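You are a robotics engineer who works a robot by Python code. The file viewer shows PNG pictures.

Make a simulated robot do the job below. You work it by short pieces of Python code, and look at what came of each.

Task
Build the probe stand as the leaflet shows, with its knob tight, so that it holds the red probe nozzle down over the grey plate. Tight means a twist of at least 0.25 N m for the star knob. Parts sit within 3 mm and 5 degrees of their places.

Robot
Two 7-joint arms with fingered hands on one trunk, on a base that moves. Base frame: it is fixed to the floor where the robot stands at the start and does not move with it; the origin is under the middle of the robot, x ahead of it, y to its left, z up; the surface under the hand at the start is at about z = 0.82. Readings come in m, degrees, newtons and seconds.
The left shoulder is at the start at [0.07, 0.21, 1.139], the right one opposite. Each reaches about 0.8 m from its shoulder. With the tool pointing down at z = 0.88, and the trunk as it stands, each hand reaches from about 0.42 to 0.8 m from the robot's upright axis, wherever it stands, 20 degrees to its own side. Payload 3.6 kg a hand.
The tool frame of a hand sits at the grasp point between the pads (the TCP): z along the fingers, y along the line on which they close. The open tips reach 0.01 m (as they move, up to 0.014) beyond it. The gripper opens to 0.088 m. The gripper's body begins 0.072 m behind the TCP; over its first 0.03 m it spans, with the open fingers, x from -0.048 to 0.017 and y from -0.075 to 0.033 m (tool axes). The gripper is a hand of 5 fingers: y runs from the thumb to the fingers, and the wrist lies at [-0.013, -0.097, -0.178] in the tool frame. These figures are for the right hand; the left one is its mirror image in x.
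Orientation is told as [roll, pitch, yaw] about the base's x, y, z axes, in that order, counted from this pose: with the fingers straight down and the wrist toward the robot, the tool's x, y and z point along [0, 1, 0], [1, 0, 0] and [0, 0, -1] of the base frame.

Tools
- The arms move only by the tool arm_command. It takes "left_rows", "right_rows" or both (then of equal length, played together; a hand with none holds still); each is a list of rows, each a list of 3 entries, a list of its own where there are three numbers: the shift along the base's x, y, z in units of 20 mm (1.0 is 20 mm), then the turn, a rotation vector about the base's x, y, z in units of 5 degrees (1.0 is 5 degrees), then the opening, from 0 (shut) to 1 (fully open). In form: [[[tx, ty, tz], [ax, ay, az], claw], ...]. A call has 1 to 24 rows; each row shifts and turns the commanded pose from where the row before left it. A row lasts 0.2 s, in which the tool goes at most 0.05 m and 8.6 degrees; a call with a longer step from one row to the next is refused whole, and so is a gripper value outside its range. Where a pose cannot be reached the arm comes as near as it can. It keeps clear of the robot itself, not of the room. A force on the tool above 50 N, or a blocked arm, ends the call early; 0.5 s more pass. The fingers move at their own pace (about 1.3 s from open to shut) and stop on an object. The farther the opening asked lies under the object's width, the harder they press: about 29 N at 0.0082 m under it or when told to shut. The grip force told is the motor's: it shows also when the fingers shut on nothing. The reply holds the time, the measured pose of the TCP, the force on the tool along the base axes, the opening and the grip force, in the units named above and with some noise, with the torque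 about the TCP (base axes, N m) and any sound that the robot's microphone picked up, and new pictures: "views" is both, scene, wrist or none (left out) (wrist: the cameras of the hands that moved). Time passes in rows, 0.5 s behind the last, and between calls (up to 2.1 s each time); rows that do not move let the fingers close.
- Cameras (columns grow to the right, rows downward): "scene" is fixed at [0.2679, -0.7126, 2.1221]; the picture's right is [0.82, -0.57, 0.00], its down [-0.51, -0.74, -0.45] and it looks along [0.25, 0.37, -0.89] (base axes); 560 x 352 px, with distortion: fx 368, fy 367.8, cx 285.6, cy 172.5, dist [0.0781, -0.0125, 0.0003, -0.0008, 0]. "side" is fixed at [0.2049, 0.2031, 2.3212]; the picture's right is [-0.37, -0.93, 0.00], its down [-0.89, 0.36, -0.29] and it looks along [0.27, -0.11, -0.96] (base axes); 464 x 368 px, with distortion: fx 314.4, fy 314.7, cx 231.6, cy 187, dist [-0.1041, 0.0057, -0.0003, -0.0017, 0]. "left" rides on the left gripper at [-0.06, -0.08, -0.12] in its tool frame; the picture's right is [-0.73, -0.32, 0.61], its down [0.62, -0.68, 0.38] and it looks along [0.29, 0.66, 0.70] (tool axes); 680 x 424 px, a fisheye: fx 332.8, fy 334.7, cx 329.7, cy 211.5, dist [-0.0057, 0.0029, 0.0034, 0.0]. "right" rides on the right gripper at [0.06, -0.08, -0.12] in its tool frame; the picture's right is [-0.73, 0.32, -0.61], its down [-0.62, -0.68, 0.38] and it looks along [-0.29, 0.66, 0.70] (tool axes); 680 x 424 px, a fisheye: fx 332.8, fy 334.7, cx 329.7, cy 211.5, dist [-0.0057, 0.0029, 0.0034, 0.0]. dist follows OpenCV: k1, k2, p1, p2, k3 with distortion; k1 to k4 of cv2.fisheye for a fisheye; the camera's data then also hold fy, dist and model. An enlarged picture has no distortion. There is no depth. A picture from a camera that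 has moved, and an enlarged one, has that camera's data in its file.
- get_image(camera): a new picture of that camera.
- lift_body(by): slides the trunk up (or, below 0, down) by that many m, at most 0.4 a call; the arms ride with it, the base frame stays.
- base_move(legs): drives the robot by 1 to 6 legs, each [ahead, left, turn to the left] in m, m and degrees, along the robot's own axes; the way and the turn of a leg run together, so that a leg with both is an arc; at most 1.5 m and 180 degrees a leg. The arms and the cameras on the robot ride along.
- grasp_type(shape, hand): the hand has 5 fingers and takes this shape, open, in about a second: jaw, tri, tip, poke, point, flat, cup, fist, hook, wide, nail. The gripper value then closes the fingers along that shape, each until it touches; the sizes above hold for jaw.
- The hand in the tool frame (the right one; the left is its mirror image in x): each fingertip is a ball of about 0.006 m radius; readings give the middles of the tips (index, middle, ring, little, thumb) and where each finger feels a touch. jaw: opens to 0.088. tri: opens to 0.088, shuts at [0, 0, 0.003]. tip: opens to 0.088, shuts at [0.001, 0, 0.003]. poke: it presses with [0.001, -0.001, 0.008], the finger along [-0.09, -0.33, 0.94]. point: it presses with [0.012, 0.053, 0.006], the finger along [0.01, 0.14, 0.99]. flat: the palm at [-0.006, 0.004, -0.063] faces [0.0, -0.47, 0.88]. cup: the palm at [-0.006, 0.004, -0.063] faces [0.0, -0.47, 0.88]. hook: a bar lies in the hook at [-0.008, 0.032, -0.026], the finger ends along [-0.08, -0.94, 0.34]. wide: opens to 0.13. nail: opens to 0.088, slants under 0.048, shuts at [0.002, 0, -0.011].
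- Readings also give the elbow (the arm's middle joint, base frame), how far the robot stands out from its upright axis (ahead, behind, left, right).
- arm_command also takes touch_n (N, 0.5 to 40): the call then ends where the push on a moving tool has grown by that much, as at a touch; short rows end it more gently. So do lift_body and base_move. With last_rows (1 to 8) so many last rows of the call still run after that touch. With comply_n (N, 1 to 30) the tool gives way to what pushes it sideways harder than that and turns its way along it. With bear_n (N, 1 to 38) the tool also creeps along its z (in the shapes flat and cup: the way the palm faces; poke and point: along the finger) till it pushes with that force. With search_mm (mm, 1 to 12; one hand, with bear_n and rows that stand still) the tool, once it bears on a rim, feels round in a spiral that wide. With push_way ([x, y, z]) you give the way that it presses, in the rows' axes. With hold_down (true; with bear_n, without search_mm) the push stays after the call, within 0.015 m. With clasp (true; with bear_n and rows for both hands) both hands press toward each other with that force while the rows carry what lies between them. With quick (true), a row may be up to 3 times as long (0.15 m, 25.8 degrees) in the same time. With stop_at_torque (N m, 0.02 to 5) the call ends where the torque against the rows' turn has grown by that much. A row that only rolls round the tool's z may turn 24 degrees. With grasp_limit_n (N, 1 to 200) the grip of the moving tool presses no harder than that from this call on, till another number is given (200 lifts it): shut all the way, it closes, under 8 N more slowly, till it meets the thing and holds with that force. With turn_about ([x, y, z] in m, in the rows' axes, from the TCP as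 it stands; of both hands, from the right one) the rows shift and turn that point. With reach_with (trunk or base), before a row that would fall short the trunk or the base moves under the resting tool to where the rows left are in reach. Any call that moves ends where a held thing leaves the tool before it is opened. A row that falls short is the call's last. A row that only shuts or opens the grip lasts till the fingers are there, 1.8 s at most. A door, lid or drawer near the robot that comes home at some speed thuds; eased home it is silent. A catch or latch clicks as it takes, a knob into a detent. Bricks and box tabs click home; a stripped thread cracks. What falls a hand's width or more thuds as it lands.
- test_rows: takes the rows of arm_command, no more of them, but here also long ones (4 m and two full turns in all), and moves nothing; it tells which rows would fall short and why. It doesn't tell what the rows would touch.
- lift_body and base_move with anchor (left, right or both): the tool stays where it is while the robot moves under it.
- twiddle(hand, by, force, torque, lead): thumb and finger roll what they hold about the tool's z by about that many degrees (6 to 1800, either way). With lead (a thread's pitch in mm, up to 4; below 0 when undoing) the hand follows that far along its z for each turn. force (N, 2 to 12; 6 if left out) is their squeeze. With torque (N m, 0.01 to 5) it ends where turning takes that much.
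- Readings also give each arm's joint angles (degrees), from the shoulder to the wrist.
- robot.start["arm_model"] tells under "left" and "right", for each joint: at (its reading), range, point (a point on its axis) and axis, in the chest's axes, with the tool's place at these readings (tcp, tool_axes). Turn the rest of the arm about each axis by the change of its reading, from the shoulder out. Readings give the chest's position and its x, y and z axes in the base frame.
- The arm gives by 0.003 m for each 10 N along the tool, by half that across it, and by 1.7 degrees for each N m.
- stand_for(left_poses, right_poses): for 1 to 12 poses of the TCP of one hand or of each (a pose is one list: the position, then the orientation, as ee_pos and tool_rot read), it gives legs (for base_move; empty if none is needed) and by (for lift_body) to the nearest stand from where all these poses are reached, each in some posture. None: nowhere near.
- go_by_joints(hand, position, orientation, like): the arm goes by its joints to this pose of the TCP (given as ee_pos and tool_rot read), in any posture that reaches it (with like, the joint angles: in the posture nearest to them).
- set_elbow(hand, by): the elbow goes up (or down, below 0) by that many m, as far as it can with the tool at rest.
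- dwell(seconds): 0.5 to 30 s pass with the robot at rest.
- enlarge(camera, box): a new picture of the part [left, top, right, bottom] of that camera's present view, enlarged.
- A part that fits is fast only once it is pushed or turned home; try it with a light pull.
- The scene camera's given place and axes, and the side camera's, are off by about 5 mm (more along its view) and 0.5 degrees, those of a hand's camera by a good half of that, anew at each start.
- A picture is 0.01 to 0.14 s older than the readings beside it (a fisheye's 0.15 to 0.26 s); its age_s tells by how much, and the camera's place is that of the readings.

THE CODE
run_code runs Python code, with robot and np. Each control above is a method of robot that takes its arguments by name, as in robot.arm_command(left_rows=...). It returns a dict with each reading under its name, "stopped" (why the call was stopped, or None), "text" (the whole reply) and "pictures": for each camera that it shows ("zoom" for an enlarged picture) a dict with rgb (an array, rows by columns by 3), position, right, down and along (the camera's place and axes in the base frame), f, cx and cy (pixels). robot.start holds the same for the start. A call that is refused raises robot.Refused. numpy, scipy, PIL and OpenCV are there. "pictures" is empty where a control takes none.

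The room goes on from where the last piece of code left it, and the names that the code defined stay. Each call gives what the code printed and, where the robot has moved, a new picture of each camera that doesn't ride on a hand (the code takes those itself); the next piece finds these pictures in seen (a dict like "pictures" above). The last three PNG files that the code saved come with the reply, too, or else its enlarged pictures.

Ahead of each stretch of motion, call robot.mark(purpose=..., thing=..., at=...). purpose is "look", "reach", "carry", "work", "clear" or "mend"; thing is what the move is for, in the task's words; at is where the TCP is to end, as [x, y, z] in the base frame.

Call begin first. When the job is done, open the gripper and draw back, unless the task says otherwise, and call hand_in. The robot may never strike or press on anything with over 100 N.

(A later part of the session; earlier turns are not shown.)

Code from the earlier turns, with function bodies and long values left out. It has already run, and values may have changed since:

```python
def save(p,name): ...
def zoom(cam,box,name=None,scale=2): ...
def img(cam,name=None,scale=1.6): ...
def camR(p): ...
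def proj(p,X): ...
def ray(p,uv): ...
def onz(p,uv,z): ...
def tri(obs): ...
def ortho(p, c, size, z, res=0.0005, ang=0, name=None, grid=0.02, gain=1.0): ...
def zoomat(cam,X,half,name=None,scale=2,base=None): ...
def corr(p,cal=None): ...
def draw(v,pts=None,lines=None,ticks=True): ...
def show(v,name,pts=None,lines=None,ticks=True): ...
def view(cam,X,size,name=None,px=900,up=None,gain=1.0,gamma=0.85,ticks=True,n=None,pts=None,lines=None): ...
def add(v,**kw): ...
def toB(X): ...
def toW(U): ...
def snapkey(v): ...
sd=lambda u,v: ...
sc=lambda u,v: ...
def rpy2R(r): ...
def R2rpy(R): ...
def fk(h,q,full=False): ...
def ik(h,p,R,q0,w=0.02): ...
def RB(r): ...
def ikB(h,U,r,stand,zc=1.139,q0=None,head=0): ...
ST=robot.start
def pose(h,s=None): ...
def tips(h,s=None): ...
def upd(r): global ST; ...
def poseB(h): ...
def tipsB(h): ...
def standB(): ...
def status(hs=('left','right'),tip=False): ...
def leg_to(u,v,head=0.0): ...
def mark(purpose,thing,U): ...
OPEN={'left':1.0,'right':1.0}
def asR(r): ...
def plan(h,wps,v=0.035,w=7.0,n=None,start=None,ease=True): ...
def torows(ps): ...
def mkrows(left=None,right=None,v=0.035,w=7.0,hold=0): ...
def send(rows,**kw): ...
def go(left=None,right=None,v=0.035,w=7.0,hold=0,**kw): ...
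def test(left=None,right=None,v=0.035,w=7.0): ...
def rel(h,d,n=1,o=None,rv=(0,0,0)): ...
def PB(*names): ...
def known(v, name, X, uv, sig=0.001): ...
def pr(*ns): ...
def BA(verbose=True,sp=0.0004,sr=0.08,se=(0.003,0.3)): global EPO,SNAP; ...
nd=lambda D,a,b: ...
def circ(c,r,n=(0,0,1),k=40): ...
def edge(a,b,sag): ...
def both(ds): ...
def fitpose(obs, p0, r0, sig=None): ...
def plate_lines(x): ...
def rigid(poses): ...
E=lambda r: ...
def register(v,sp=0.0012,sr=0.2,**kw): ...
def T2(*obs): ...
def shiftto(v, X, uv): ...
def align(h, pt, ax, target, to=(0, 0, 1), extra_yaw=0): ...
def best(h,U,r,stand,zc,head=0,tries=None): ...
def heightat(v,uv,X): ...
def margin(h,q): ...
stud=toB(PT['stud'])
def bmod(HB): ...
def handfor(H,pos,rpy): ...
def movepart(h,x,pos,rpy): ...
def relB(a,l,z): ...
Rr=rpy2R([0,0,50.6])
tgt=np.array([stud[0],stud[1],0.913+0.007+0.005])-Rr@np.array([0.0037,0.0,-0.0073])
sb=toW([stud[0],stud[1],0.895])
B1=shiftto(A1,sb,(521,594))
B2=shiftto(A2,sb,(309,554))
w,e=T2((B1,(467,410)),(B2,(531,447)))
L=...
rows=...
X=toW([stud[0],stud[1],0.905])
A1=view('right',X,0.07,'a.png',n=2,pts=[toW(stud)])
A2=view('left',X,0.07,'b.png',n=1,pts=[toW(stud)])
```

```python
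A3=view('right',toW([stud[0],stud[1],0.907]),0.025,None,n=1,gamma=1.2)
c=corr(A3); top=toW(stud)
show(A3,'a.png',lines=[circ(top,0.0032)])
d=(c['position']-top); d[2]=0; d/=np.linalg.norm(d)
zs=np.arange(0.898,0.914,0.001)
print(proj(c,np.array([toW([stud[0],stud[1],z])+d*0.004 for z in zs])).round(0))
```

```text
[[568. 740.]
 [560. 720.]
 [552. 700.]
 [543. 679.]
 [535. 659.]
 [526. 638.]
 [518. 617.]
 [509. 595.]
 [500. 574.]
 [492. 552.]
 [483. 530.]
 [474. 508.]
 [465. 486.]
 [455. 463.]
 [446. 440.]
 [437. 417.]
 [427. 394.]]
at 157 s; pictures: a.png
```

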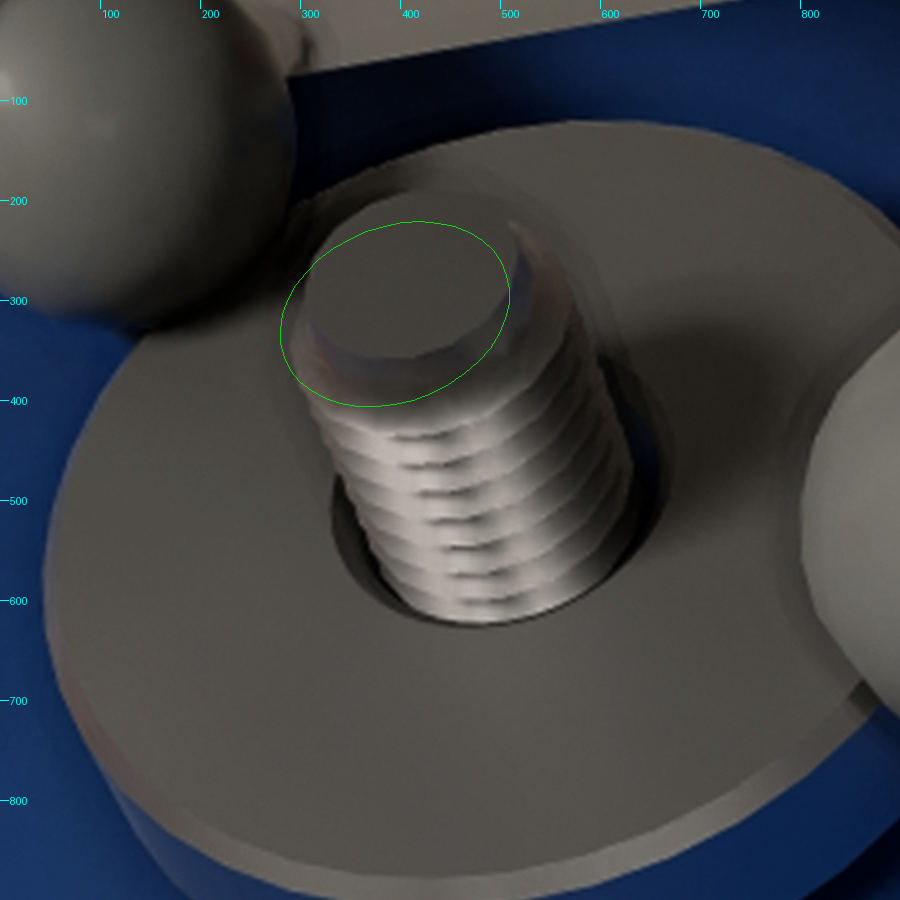

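```python
pR,_=poseB('right')
kn=np.array([stud[0],stud[1],0.944])-rpy2R([0,0,75])@np.array([0.001,-0.001,0])
obsR=np.array([0.50,-0.385,0.955])
mark('clear','washer',pR+[0,0,0.03])
send(dict(right_rows=rel('right',[0,0,0],1,o=0.37)+rel('right',[0,0,0.008],1,o=0.37)+rel('right',[0,0,0.022],1,o=0.37)))
status(['right'])
Lw=[(kn+[-0.008,0.025,0.02],[0,0,68],None),(kn,[0,0,75],None,0.015)]
Rw=[(pR+[0.005,-0.05,0.06],[0,0,56],None),(obsR,[0,0,78],None),(obsR+[0,-0.001,0],[0,0,78],None,0.0005)]
test(left=Lw,right=Rw)
mark('carry','star knob',kn)
r=go(left=Lw,right=Rw,hold=2)
status(['left','right'],True)
X=toW([stud[0],stud[1],0.92])
A1=view('right',X,0.09,'a.png',n=2,pts=[toW(stud)],gamma=0.65,up=[0,0,1])
A2=view('left',X,0.09,'b.png',n=2,pts=[toW(stud)],gamma=0.65,up=[0,0,1])
```

```text
t 158.6 stopped: None stand [ 0.042  -0.2961] 20.18 chest z 1.1419
right [ 0.482  -0.1577  0.9244] [ 0.1 -0.1 50.6] F [0.3 0.2 0.6] T [ 0.03 -0.02  0.  ] open 0.0326 grip 0.1 q [ 102.   35. -110.  123.   54.  -57.   72.]
  | left_touch: [[-0.004, 0.0185, 0.0034], [0.0087, 0.0164, 0.0025], -, -, [-0.0008, -0.0207, 0.0033]]
  | right joints allow a turn about the tool's z of: [130.0, -130.0]
11 rows: every row is in reach
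left fingertips at the last pose, as now bent (base frame): [[0.505, 0.047, 0.941], [0.49, 0.045, 0.941], [0.478, 0.038, 0.943], [0.465, 0.038, 0.954], [0.505, 0.001, 0.941]]
right fingertips at the last pose, as now bent (base frame): [[0.601, -0.161, 0.965], [0.613, -0.184, 0.995], [0.627, -0.185, 1.001], [0.636, -0.185, 1.007], [0.608, -0.206, 0.967]]
t 162.3 stopped: None stand [ 0.042  -0.2961] 20.18 chest z 1.1387
left [ 0.4778 -0.1565  0.9449] [ 0.4 -0.1 75.1] F [-0.1  0.5 -0.5] T [ 0.    0.01 -0.03] open 0.0296 grip 13.7 q [ 124.   -9. -126.   97.  102.  -81.  147.]
   tips [[-0.0045, 0.0207, 0.0028], [0.0099, 0.0215, 0.003], [0.0231, 0.0151, 0.0011], [0.0359, 0.0167, -0.0103], [0.0, -0.0239, 0.0028]]
right [ 0.5011 -0.3866  0.955 ] [-0.1  0.3 77.9] F [ 0.5  0.4 -0.4] T [-0.03  0.01 -0.02] open 0.0326 grip 0.0 q [ 116.   84. -118.  129.  100.  -51.  -18.]
   tips [[0.0004, 0.022, -0.0101], [-0.0075, -0.0026, -0.0402], [-0.0212, -0.0057, -0.0456], [-0.0299, -0.0071, -0.0517], [0.0016, -0.0233, -0.0122]]
  | left_touch: [[-0.0035, 0.0179, 0.0033], [0.0072, 0.0167, 0.0035], -, -, [-0.0002, -0.0201, 0.0026]]
  | left joints allow a turn about the tool's z of: [110.0, -20.0]
  | right joints allow a turn about the tool's z of: [50.0, -90.0]
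at 162 s; pictures: scene, side, a.png, b.png
```

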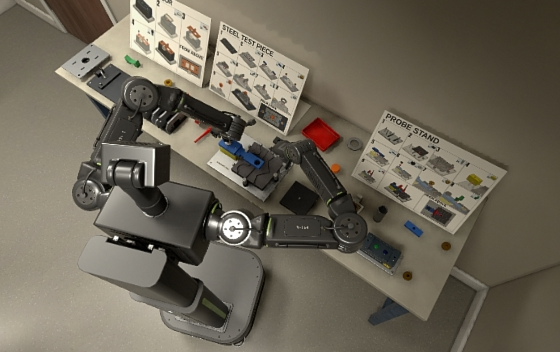

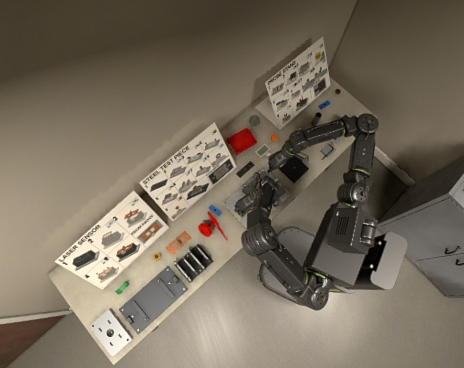

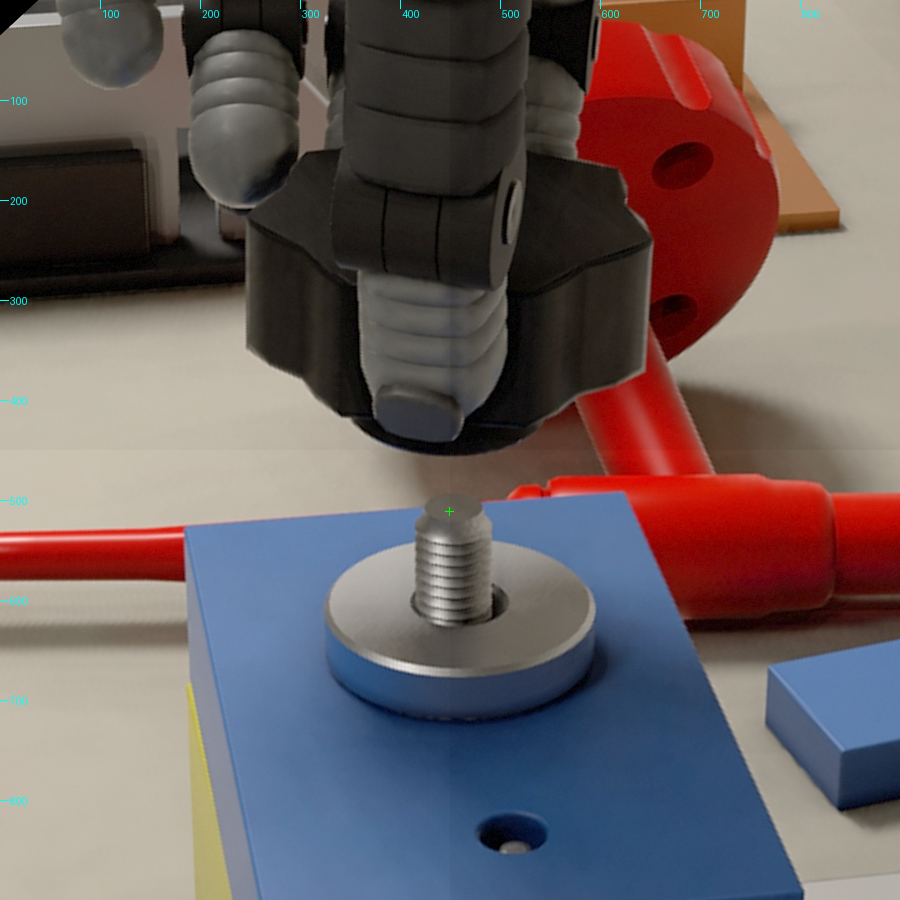

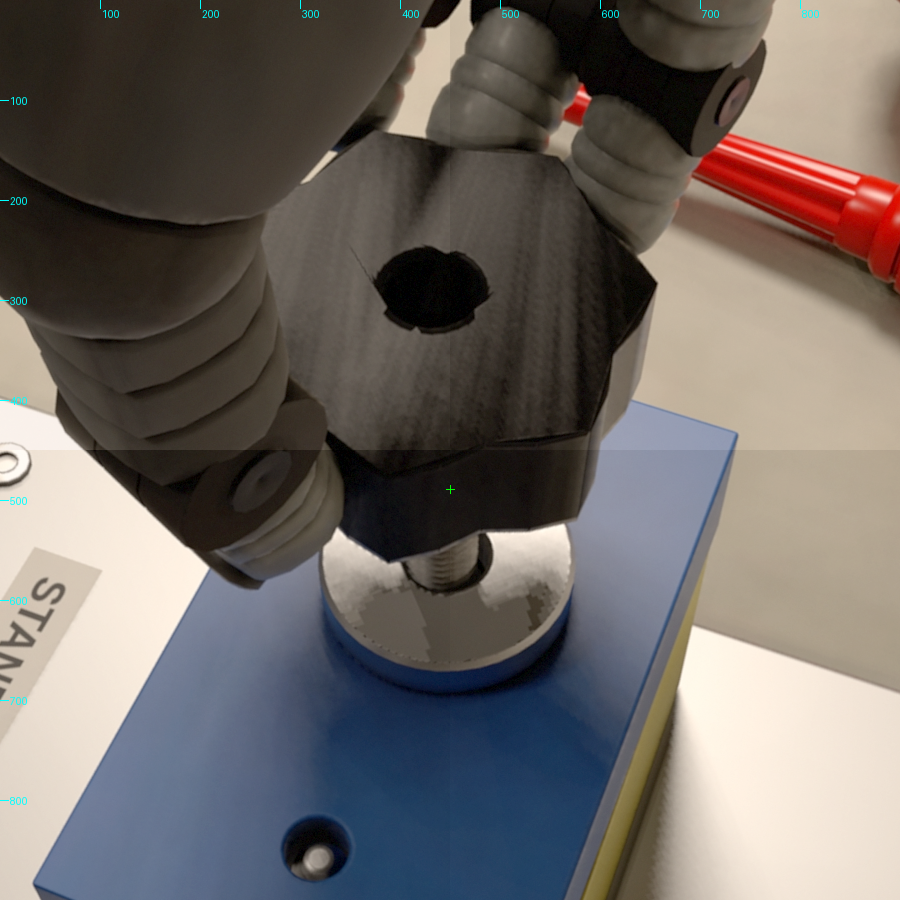

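```python
print(T2((A1,(461,603)),(A2,(447,563))),T2((A1,(512,832)),(A2,(317,848))))
B1=shiftto(A1,toW([stud[0],stud[1],0.9135]),(453,507))
wc=toB(onz(corr(B1),(461,604),0.9003)); print('washer',wc)
B2=shiftto(A2,toW(wc),(447,564))
print(T2((B1,(512,832)),(B2,(317,848))))
def lob(a,z,r=0.0205): return [r*np.cos(np.radians(a)),r*np.sin(np.radians(a)),z]
for r_,h_ in ((0.0205,0.014),(0.021,0.014),(0.02,0.014),(0.021,0.015)):
  obs=[(B2,lob(280.7,0,r_),(392,474)),(B2,lob(332.1,0,r_),(588,432)),(B2,lob(23.6,0,r_),(657,284)),(B2,lob(75,0,r_),(560,157)),(B2,lob(126.4,0,r_),(380,130)),(B2,[0,0,0],(433,290)),
     (B2,lob(280.7,-h_,r_),(390,561)),(B2,lob(332.1,-h_,r_),(578,519)),
     (B1,lob(177.9,0,r_),(247,215)),(B1,lob(332.1,0,r_),(653,238)),(B1,lob(23.6,0,r_),(618,168)),(B1,lob(177.9,-h_,r_),(247,346)),(B1,lob(332.1,-h_,r_),(645,373)),(B1,lob(229.3,-h_,r_),(343,416)),(B1,lob(280.7,-h_,r_),(546,419))]
  xk=fitpose(obs,[0.477,-0.156,0.948],[0,0,0])
  if r_==0.0205: xk0=xk
xk=xk0
Rk=E(xk[3:]); ax=toW(Rk[:,2])
L=[toW(np.array([xk[:3]+Rk@lob(75+i*360/7,z) for i in range(8)])) for z in (0,-0.014)]+[circ(toW(xk[:3]+Rk@[0,0,-0.022]),0.011,ax),circ(toW(xk[:3]),0.0048,ax),circ(toW(wc),0.0138),circ(toW([stud[0],stud[1],0.9003]),0.004),circ(toW([stud[0],stud[1],0.9135]),0.003)]
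show(B1,'a.png',lines=L); show(B2,'b.png',lines=L)
```

```text
(array([ 0.4777, -0.1587,  0.9039]), array([0.2, 0.2])) (array([ 0.4765, -0.1909,  0.8977]), array([0., 0.]))
washer [ 0.4784 -0.1525  0.9003]
(array([ 0.4772, -0.1859,  0.8944]), array([0.2, 0.2]))
pose [ 0.4771 -0.1533  0.9456] [-0.02  1.22  0.63] res 4.0
pose [ 0.477  -0.153   0.9454] [-1.31  1.27  0.77] res 3.7
pose [ 0.4773 -0.1536  0.9457] [1.3  1.18 0.49] res 4.2
pose [ 0.477  -0.1531  0.9459] [-1.85  1.64  0.87] res 3.7
at 162 s; pictures: a.png, b.png
```

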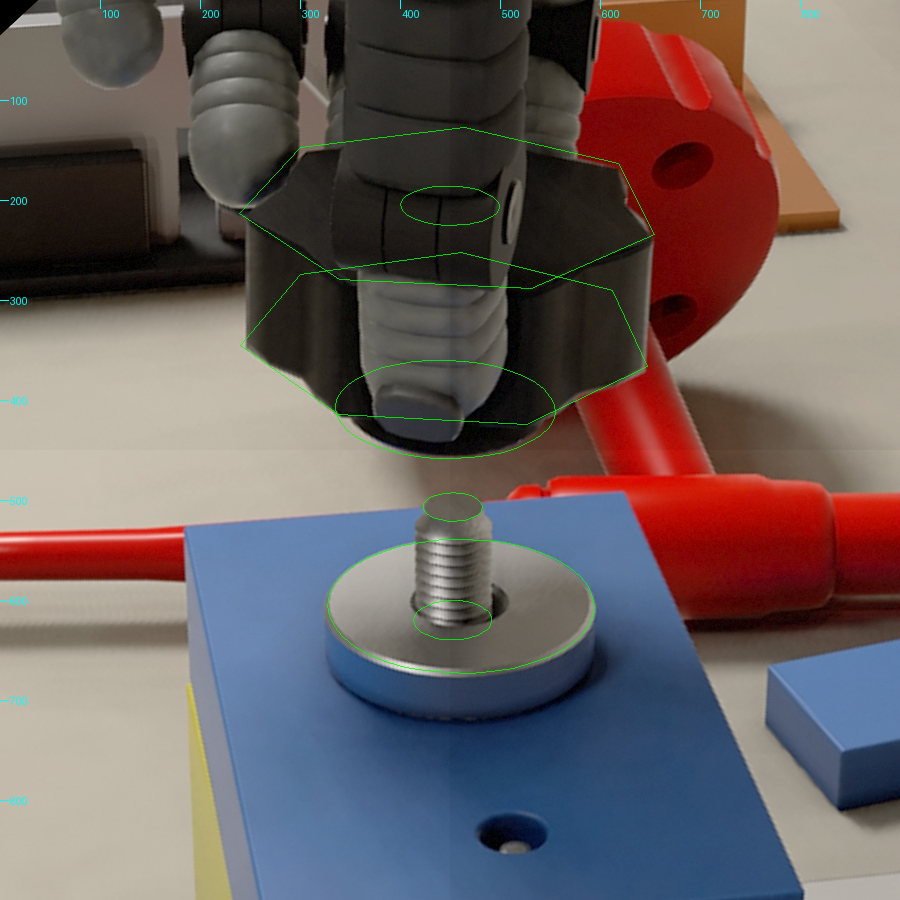

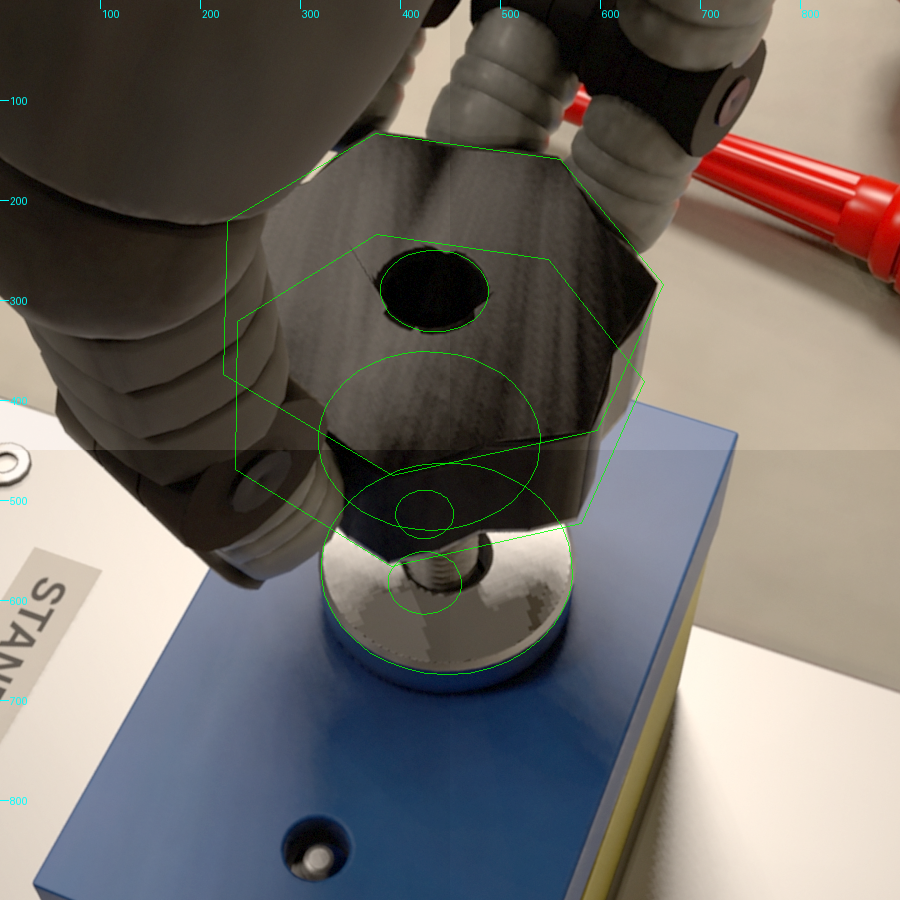

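```python
p,R=poseB('left')
mark('carry','star knob',p+[0.001,0.001,-0.015])
rows=rel('left',[0.0005,0.0011,-0.005],1,rv=(0,-0.9,0))+rel('left',[0,0,-0.004],1)+rel('left',[0,0,-0.012],6)
r=send(dict(left_rows=rows),touch_n=3)
status(['left'],True)
X=toW([stud[0],stud[1],0.915])
A1=view('right',X,0.07,'a.png',n=2,gamma=0.65,up=[0,0,1])
p,R=poseB('left')
print(robot.test_rows(left_rows=rel('left',[0,0,0],10,rv=(0,0,-210)))['text'])
```

```text
t 164.4 stopped: stopped in row 8 (left hand): the force on the tool changed by as much as was asked; the commanded pose now lies on the row's line, as far along as the tool got stand [ 0.042  -0.2961] 20.18 chest z 1.1401
left [ 0.4788 -0.1556  0.928 ] [-0.9 -0.2 75. ] F [ 1.4 -1.2 -0.2] T [-0.01 -0.02 -0.05] open 0.029 grip 14.1 q [ 121.   -9. -127.   98.   99.  -80.  150.]
   tips [[-0.0045, 0.0207, 0.0028], [0.0083, 0.021, 0.0029], [0.0231, 0.0151, 0.0011], [0.0359, 0.0167, -0.0103], [0.0012, -0.0238, 0.0036]]
  | left_touch: [[-0.0041, 0.0181, 0.0028], [0.0075, 0.0168, 0.003], -, -, [0.0001, -0.0206, 0.0033]]
  | left joints allow a turn about the tool's z of: [110.0, -20.0]
  | stopped in row 8 (left hand): the force on the tool changed by as much as was asked; the commanded pose now lies on the row's line, as far along as the tool got
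every row is in reach
left fingertips at the last pose, as now bent (base frame): [[0.489, 0.009, 0.925], [0.502, 0.003, 0.925], [0.517, 0.003, 0.927], [0.528, -0.004, 0.937], [0.513, 0.048, 0.925]]
at 164 s; pictures: scene, side, a.png
```

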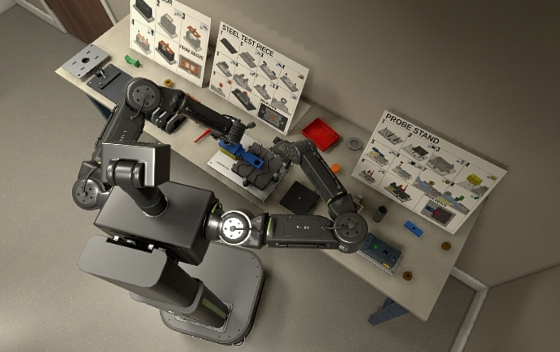

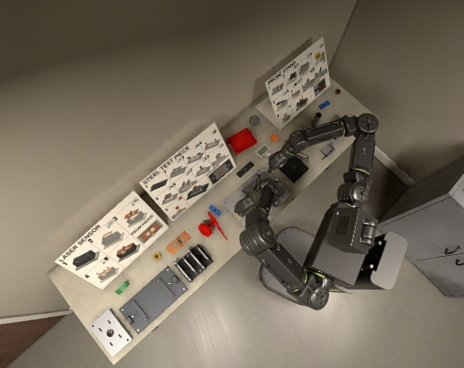

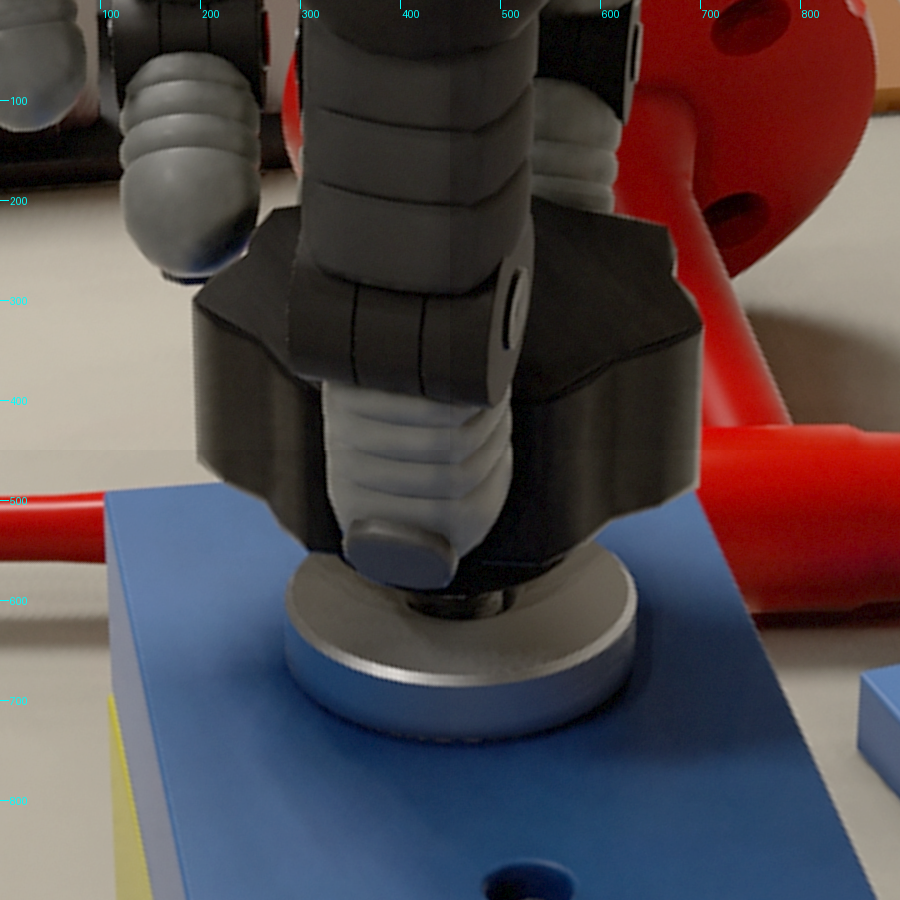

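```python
p,R=poseB('left')
off=R@np.array([0.001,-0.0008,0]); off[2]=0
mark('work','star knob',p+[0,0,-0.001])
def turnrows(deg,n,o,dz=0.0):
    wt=np.ones(n); 
    if n>3: wt[0]=wt[-1]=0.5
    wt/=wt.sum(); return [[[0,0,float(dz*w/0.02)],[0,0,float(deg*w/5)],float(o)] for w in wt]
try:
    r=send(dict(left_rows=turnrows(-195,14,0)),bear_n=3,stop_at_torque=0.2,turn_about=[float(x) for x in toW(off)])
except robot.Refused as e: print(e)
status(['left'],True)
X=toW([stud[0],stud[1],0.915])
A1=view('right',X,0.07,'a.png',n=2,gamma=0.65,up=[0,0,1])
```

```text
t 166.7 stopped: None stand [ 0.042  -0.2961] 20.18 chest z 1.1397
left [ 0.4786 -0.1569  0.9274] [ -0.8  -0.2 -40.5] F [ 2.3 -1.2  3.2] T [-0.01  0.    0.08] open 0.0297 grip 14.7 q [ 131.    9. -146.  114.   62.   -3.   68.]
   tips [[-0.0049, 0.0218, 0.004], [0.0095, 0.0205, 0.0035], [0.0231, 0.0151, 0.0011], [0.0359, 0.0167, -0.0103], [-0.0006, -0.0237, 0.0027]]
  | left_touch: [[-0.0047, 0.0189, 0.0044], [0.0078, 0.0171, 0.0028], -, -, [-0.0003, -0.02, 0.0035]]
  | left hand out of reach, approached as far as the arm can: row 9 (row 9: joint 3 at its end (1 is at the shoulder); short by 0.0 m and 12.0 degrees)
  | left joints allow a turn about the tool's z of: [0.0, -140.0]
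at 167 s; pictures: scene, side, a.png
```

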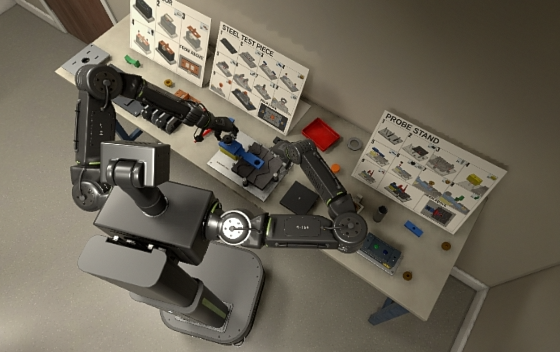

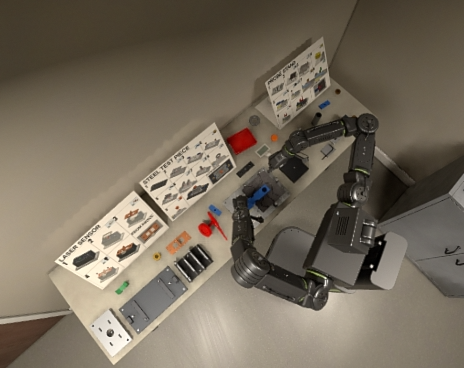

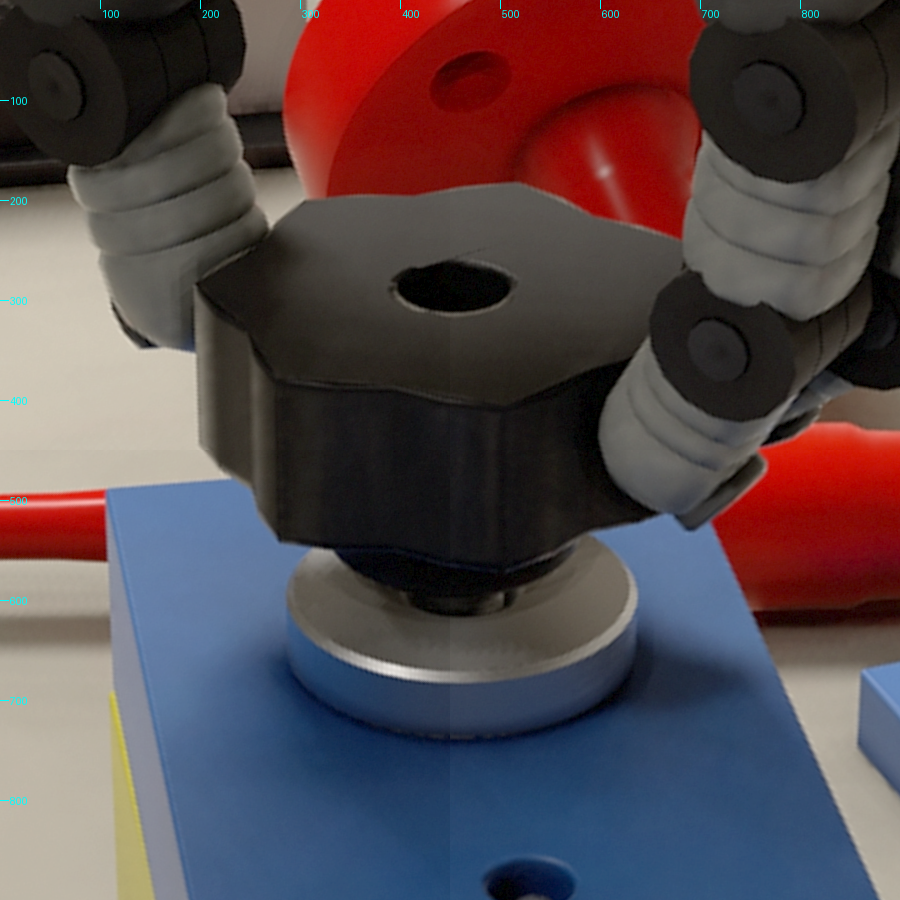

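```python
p,R=poseB('left')
mark('work','star knob',p+[0,0,-0.004])
r=upd(robot.grasp_type(shape='tip',hand='left')); OPEN['left']=1
status(['left'],True)
r=upd(robot.twiddle(hand='left',by=540,force=6,torque=0.15,lead=1.25))
status(['left'],True)
X=toW([stud[0],stud[1],0.915])
A1=view('right',X,0.07,'a.png',n=2,gamma=0.65,up=[0,0,1])
```

```text
t 167.6 stopped: None stand [ 0.0422 -0.2962] 20.18 chest z 1.1398
left [ 0.4756 -0.1547  0.9273] [ -0.8  -0.2 -40.4] F [ 0.3  0.1 -0.4] T [ 0.01 -0.03  0.  ] open 0.0758 grip 0.1 q [ 131.    9. -146.  114.   62.   -3.   68.]
   tips [[-0.0004, 0.046, 0.0027], [0.0073, -0.0022, -0.0348], [0.0212, -0.007, -0.0416], [0.0297, -0.0081, -0.0473], [-0.0004, -0.0488, 0.0018]]
t 205.2 stopped: None stand [ 0.042  -0.2961] 20.18 chest z 1.1397
left [ 0.4779 -0.1569  0.925 ] [ -0.7  -0.2 -40.6] F [-0.1  0.3  1. ] T [ 0.02 -0.03 -0.04] open 0.0431 grip 0.0 q [ 130.    9. -146.  114.   62.   -3.   68.]
   tips [[-0.0006, 0.0278, 0.0034], [0.0078, -0.0019, -0.0429], [0.0209, -0.007, -0.0478], [0.0314, -0.0058, -0.054], [-0.0011, -0.0276, 0.0018]]
  | fingers rolled: 538.0
  | strokes: 17
at 205 s; pictures: scene, side, a.png
```

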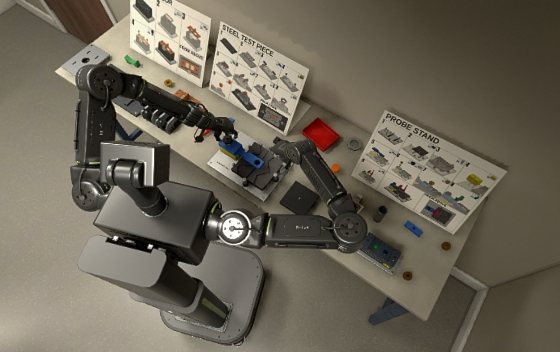

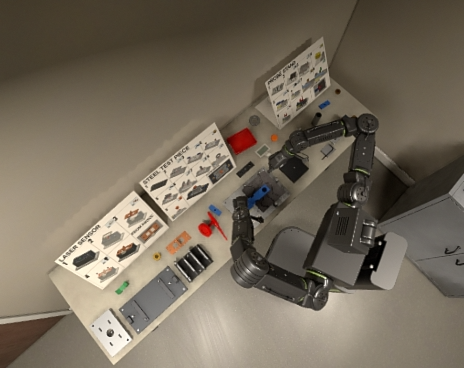

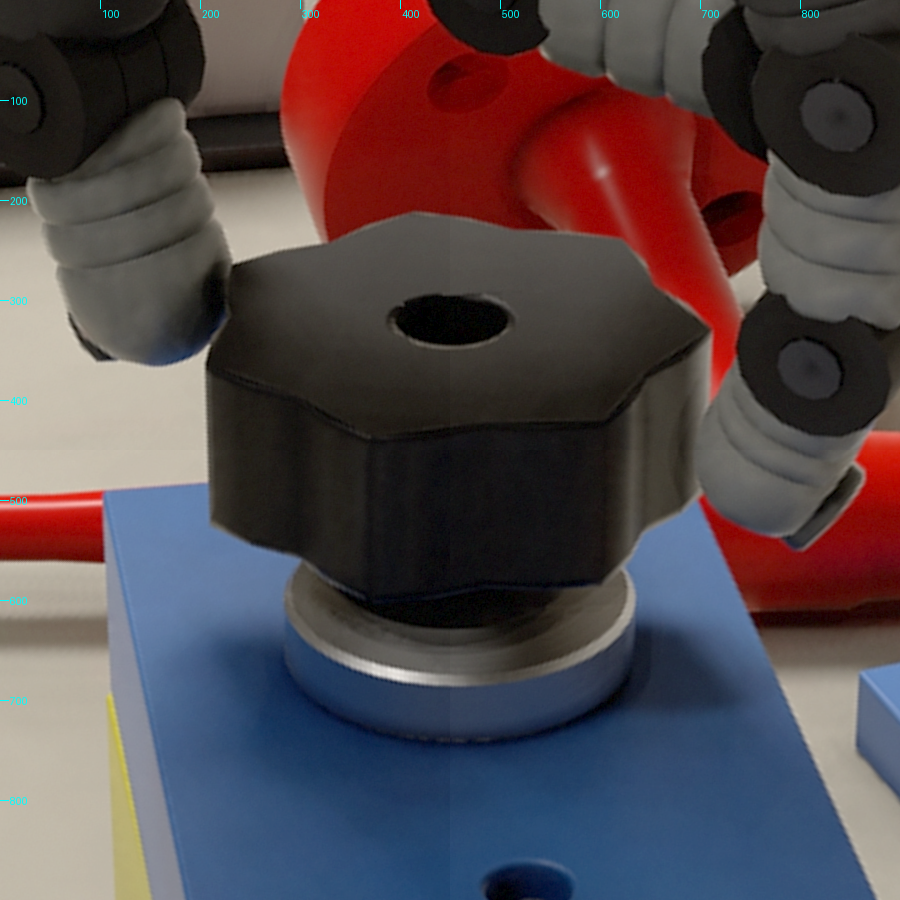

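```python
Aprev=A1
p,R=poseB('left')
mark('work','star knob',p+[0,0,-0.004])
r=upd(robot.twiddle(hand='left',by=900,force=6,torque=0.08,lead=2.4))
status(['left'],True)
X=toW([stud[0],stud[1],0.915])
A1=view('right',X,0.07,'a.png',n=2,gamma=0.65,up=[0,0,1])
```

```text
t 233.5 stopped: the twist at the wrist rose to the torque asked for stand [ 0.042  -0.2961] 20.18 chest z 1.1397
left [ 0.4775 -0.1568  0.9213] [ -0.7  -0.2 -40.6] F [ 0.6  0.3 -0.5] T [0. 0. 0.] open 0.0325 grip 0.0 q [ 129.   10. -145.  113.   62.   -4.   68.]
   tips [[-0.0115, 0.025, 0.0034], [0.0082, -0.0029, -0.0431], [0.0198, -0.0059, -0.0479], [0.0301, -0.0065, -0.0542], [0.0117, -0.0254, 0.004]]
  | fingers rolled: 455.0
  | strokes: 13
  | stopped: the twist at the wrist rose to the torque asked for
at 234 s; pictures: scene, side, a.png
```

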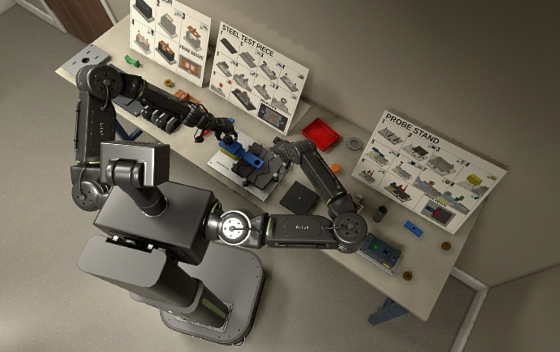

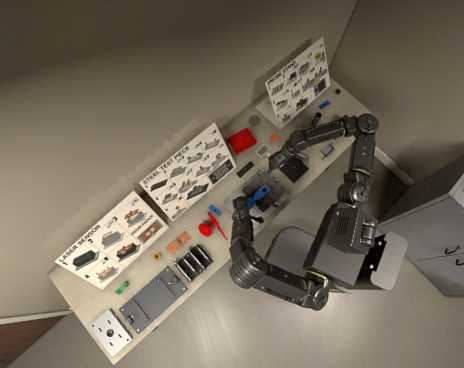

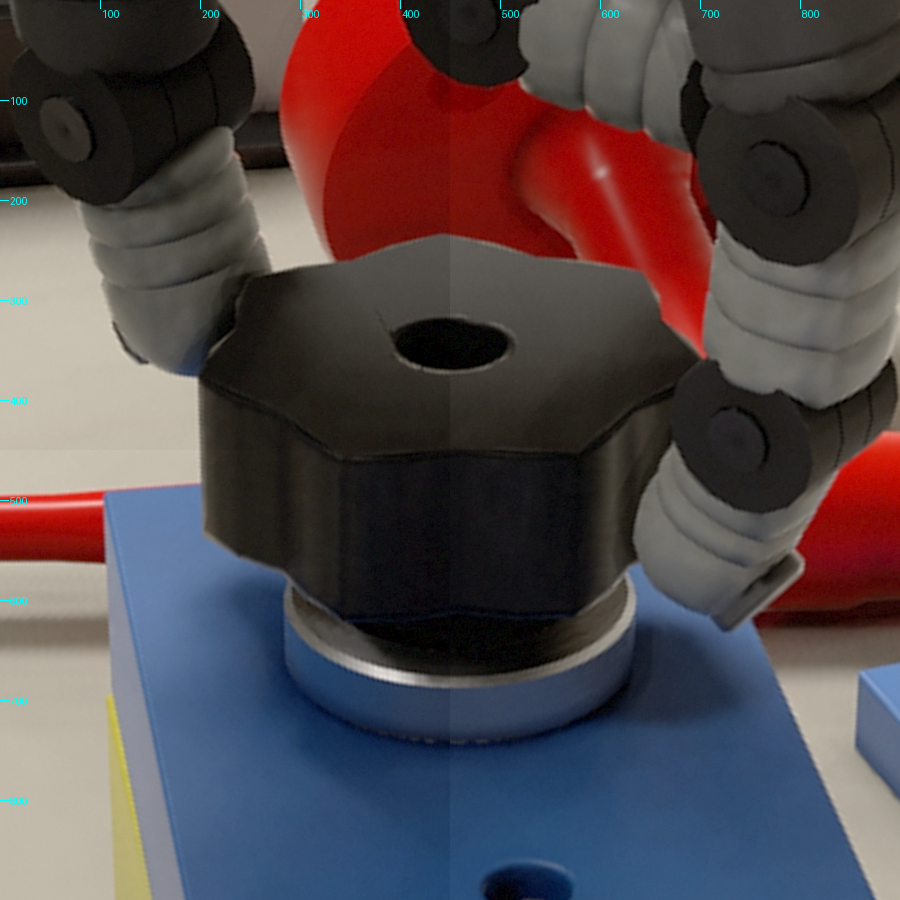

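```python
c=corr(A1); zt=0.9225
ctr=toB(onz(c,(454,345),zt)); lb=[toB(onz(c,uv,zt))-ctr for uv in [(342,457),(580,455),(703,358),(640,270),(445,234),(247,277),(200,378)]]
an=np.degrees([np.arctan2(x[1],x[0]) for x in lb]); print(ctr,an.round(0),[round(np.linalg.norm(x),4) for x in lb])
ph=np.degrees(np.angle(np.exp(1j*np.radians(an)*7).mean()))/7   # lobe phase
yy=[(ph+k*360/7) for k in range(-1,3)]; print('finger-side lobe yaws',yy)
y=min(yy,key=lambda a:abs(a-30))
Rg=rpy2R([0,0,y]); g=np.array([0.4772,-0.1557,0.9195])-Rg@np.array([0.001,-0.001,0])
mark('reach','star knob',g)
r=upd(robot.grasp_type(shape='jaw',hand='left')); OPEN['left']=1
go(left=[(g,Rg,0.58)],w=8)
send(dict(left_rows=rel('left',[0,0,0],1,o=0)),grasp_limit_n=200)
status(['left'],True)
A2=view('right',X,0.07,'a.png',n=2,gamma=0.65,up=[0,0,1])
print(robot.test_rows(left_rows=turnrows(-70,12,0))['text'])
```

```text
[ 0.4779 -0.1525  0.9225] [-125.  -73.  -17.   31.   82.  134. -174.] [np.float64(0.0201), np.float64(0.0202), np.float64(0.0193), np.float64(0.02), np.float64(0.02), np.float64(0.0204), np.float64(0.0202)]
finger-side lobe yaws [np.float64(-71.60714884972053), np.float64(-20.178577421149104), np.float64(31.249994007422327), np.float64(82.67856543599376)]
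t 238.9 stopped: None stand [ 0.042  -0.2962] 20.18 chest z 1.1409
left [ 0.4797 -0.1623  0.9093] [-0.3  0.9 31.1] F [-4.7 -3.6 -1.5] T [-0.02  0.11  0.04] open 0.024 grip 28.7 q [ 111.    8. -119.  113.   65.  -74.  123.]
   tips [[-0.008, 0.017, 0.0029], [0.0087, 0.0196, 0.0025], [0.0236, 0.0156, 0.0012], [0.0363, 0.0169, -0.0099], [-0.0012, -0.0199, 0.0021]]
  | left_touch: [[-0.0061, 0.0178, -0.0006], [0.0077, 0.0198, -0.0015], [0.0204, 0.0131, -0.0014], -, [-0.0004, -0.0166, 0.0002]]
  | left joints allow a turn about the tool's z of: [70.0, -70.0]
every row is in reach
left fingertips at the last pose, as now bent (base frame): [[0.521, 0.01, 0.909], [0.528, 0.026, 0.909], [0.529, 0.04, 0.91], [0.534, 0.052, 0.921], [0.487, 0.029, 0.91]]
at 239 s; pictures: scene, side, a.png
```

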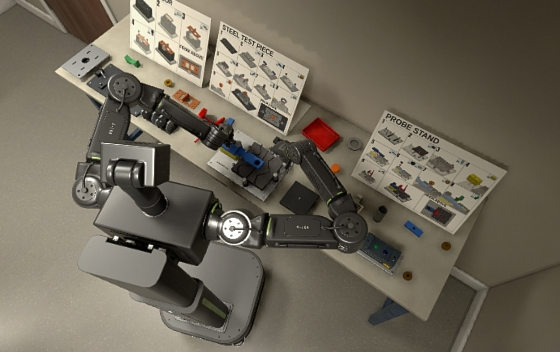

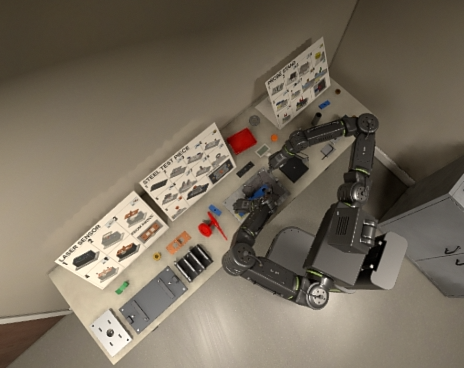

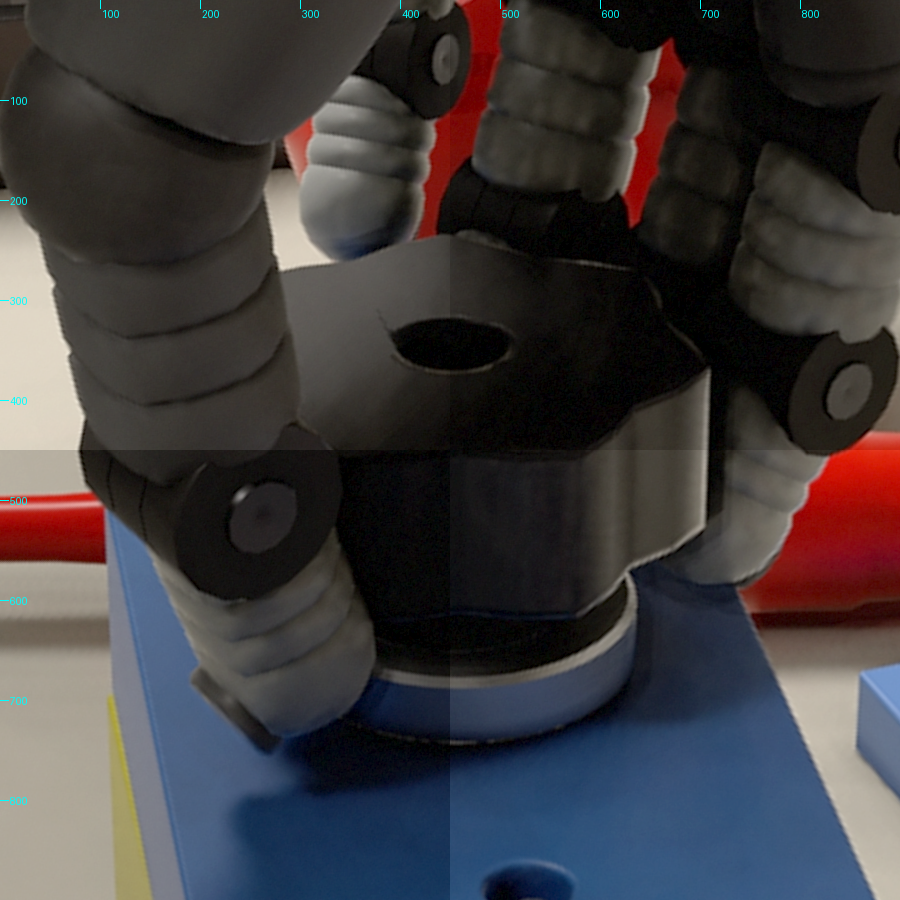

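```python
def taxis():
    p,R=poseB('left'); F=toB(ST['left_force']); T=toB(ST['left_torque']); d=p-np.array([stud[0],stud[1],p[2]])
    return T[2]+np.cross(d,F)[2]
print('before',taxis())
p,R=poseB('left'); off=np.array([stud[0]-0.4795,stud[1]+0.162,0])
mark('work','star knob',p)
r=send(dict(left_rows=turnrows(-66,22,0)),stop_at_torque=0.2,turn_about=[float(x) for x in toW(off)])
status(['left'],True); print('axis torque',taxis())
A2=view('right',X,0.07,'a.png',n=2,gamma=0.65,up=[0,0,1])
```

```text
before -0.0008531083025316022
t 244.0 stopped: None stand [ 0.0421 -0.2962] 20.18 chest z 1.1395
left [ 0.4782 -0.1645  0.9066] [ -0.8   1.6 -35.2] F [ 17.2 -18.8  -7.2] T [ 0.19  0.28 -0.08] open 0.0009 grip 29.4 q [ 116.   21. -128.  115.   68.  -26.   54.]
   tips [[-0.0046, 0.0047, 0.0032], [0.0065, 0.0051, 0.0026], [0.0233, 0.0021, 0.0001], [0.0345, 0.0041, -0.0103], [-0.0127, 0.0218, -0.0124]]
  | left_touch: [[-0.0057, 0.0097, -0.0031], [0.0057, 0.009, 0.0008], [0.0227, 0.0045, -0.0029], -, -]
  | left joints allow a turn about the tool's z of: [0.0, -130.0]
axis torque 0.051462452246690174
at 244 s; pictures: scene, side, a.png
```

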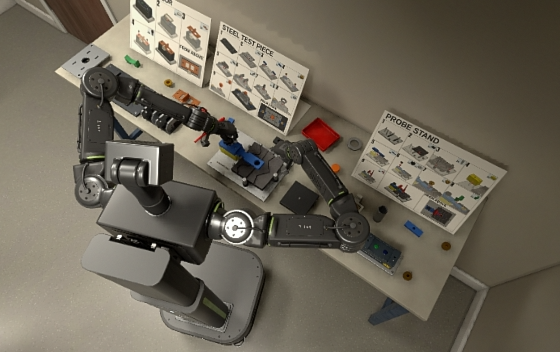

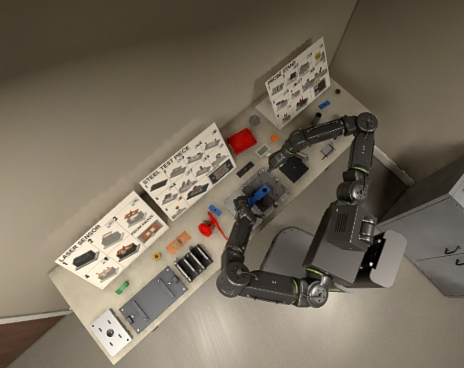

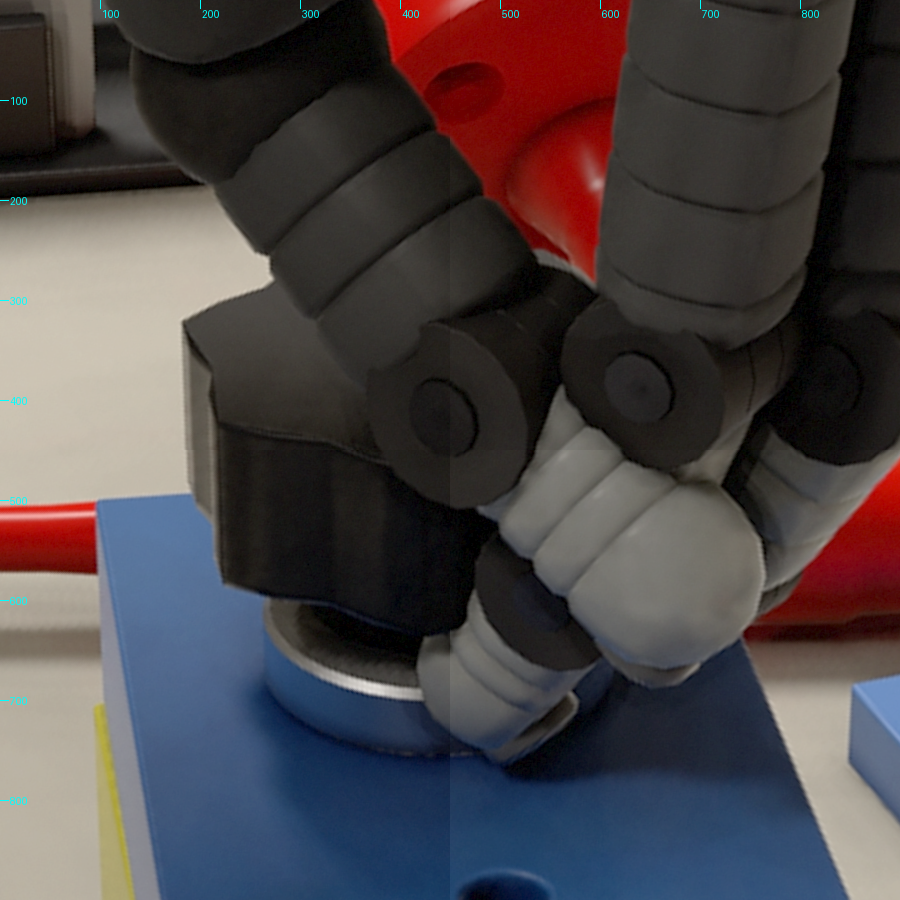

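```python
p,R=poseB('left'); yv=R[:,1].copy(); yv[2]=0
mark('mend','star knob',p+yv*0.009+[0,0,0.03])
rows=rel('left',yv*0.013,2,o=0.0)+rel('left',[0,0,0.012],1,o=0.0)+rel('left',[0,0,0.012],1,o=0.15)+rel('left',-yv*0.004+[0,0,0.006],1,o=0.4)+rel('left',-yv*0.004,1,o=0.62)+rel('left',[0,0,0],2,o=0.62)
r=send(dict(left_rows=rows))
status(['left'],True)
A2=view('right',X,0.09,'a.png',n=2,gamma=0.65,up=[0,0,1])
A3=view('left',X,0.09,'b.png',n=2,gamma=0.65,up=[0,0,1])
```

```text
t 246.7 stopped: None stand [ 0.042  -0.2961] 20.18 chest z 1.1398
left [ 0.478  -0.1605  0.9416] [ -0.4   0.8 -34.9] F [0.4 0.5 0.6] T [ 0.01 -0.01  0.  ] open 0.0549 grip 0.0 q [ 119.   22. -126.  115.   76.  -28.   48.]
   tips [[-0.0049, 0.0333, 0.0034], [0.0094, 0.033, 0.0026], [0.0225, 0.0334, 0.0], [0.0342, 0.0337, -0.0104], [0.0002, -0.0339, 0.0023]]
  | left joints allow a turn about the tool's z of: [0.0, -130.0]
at 247 s; pictures: scene, side, a.png, b.png
```

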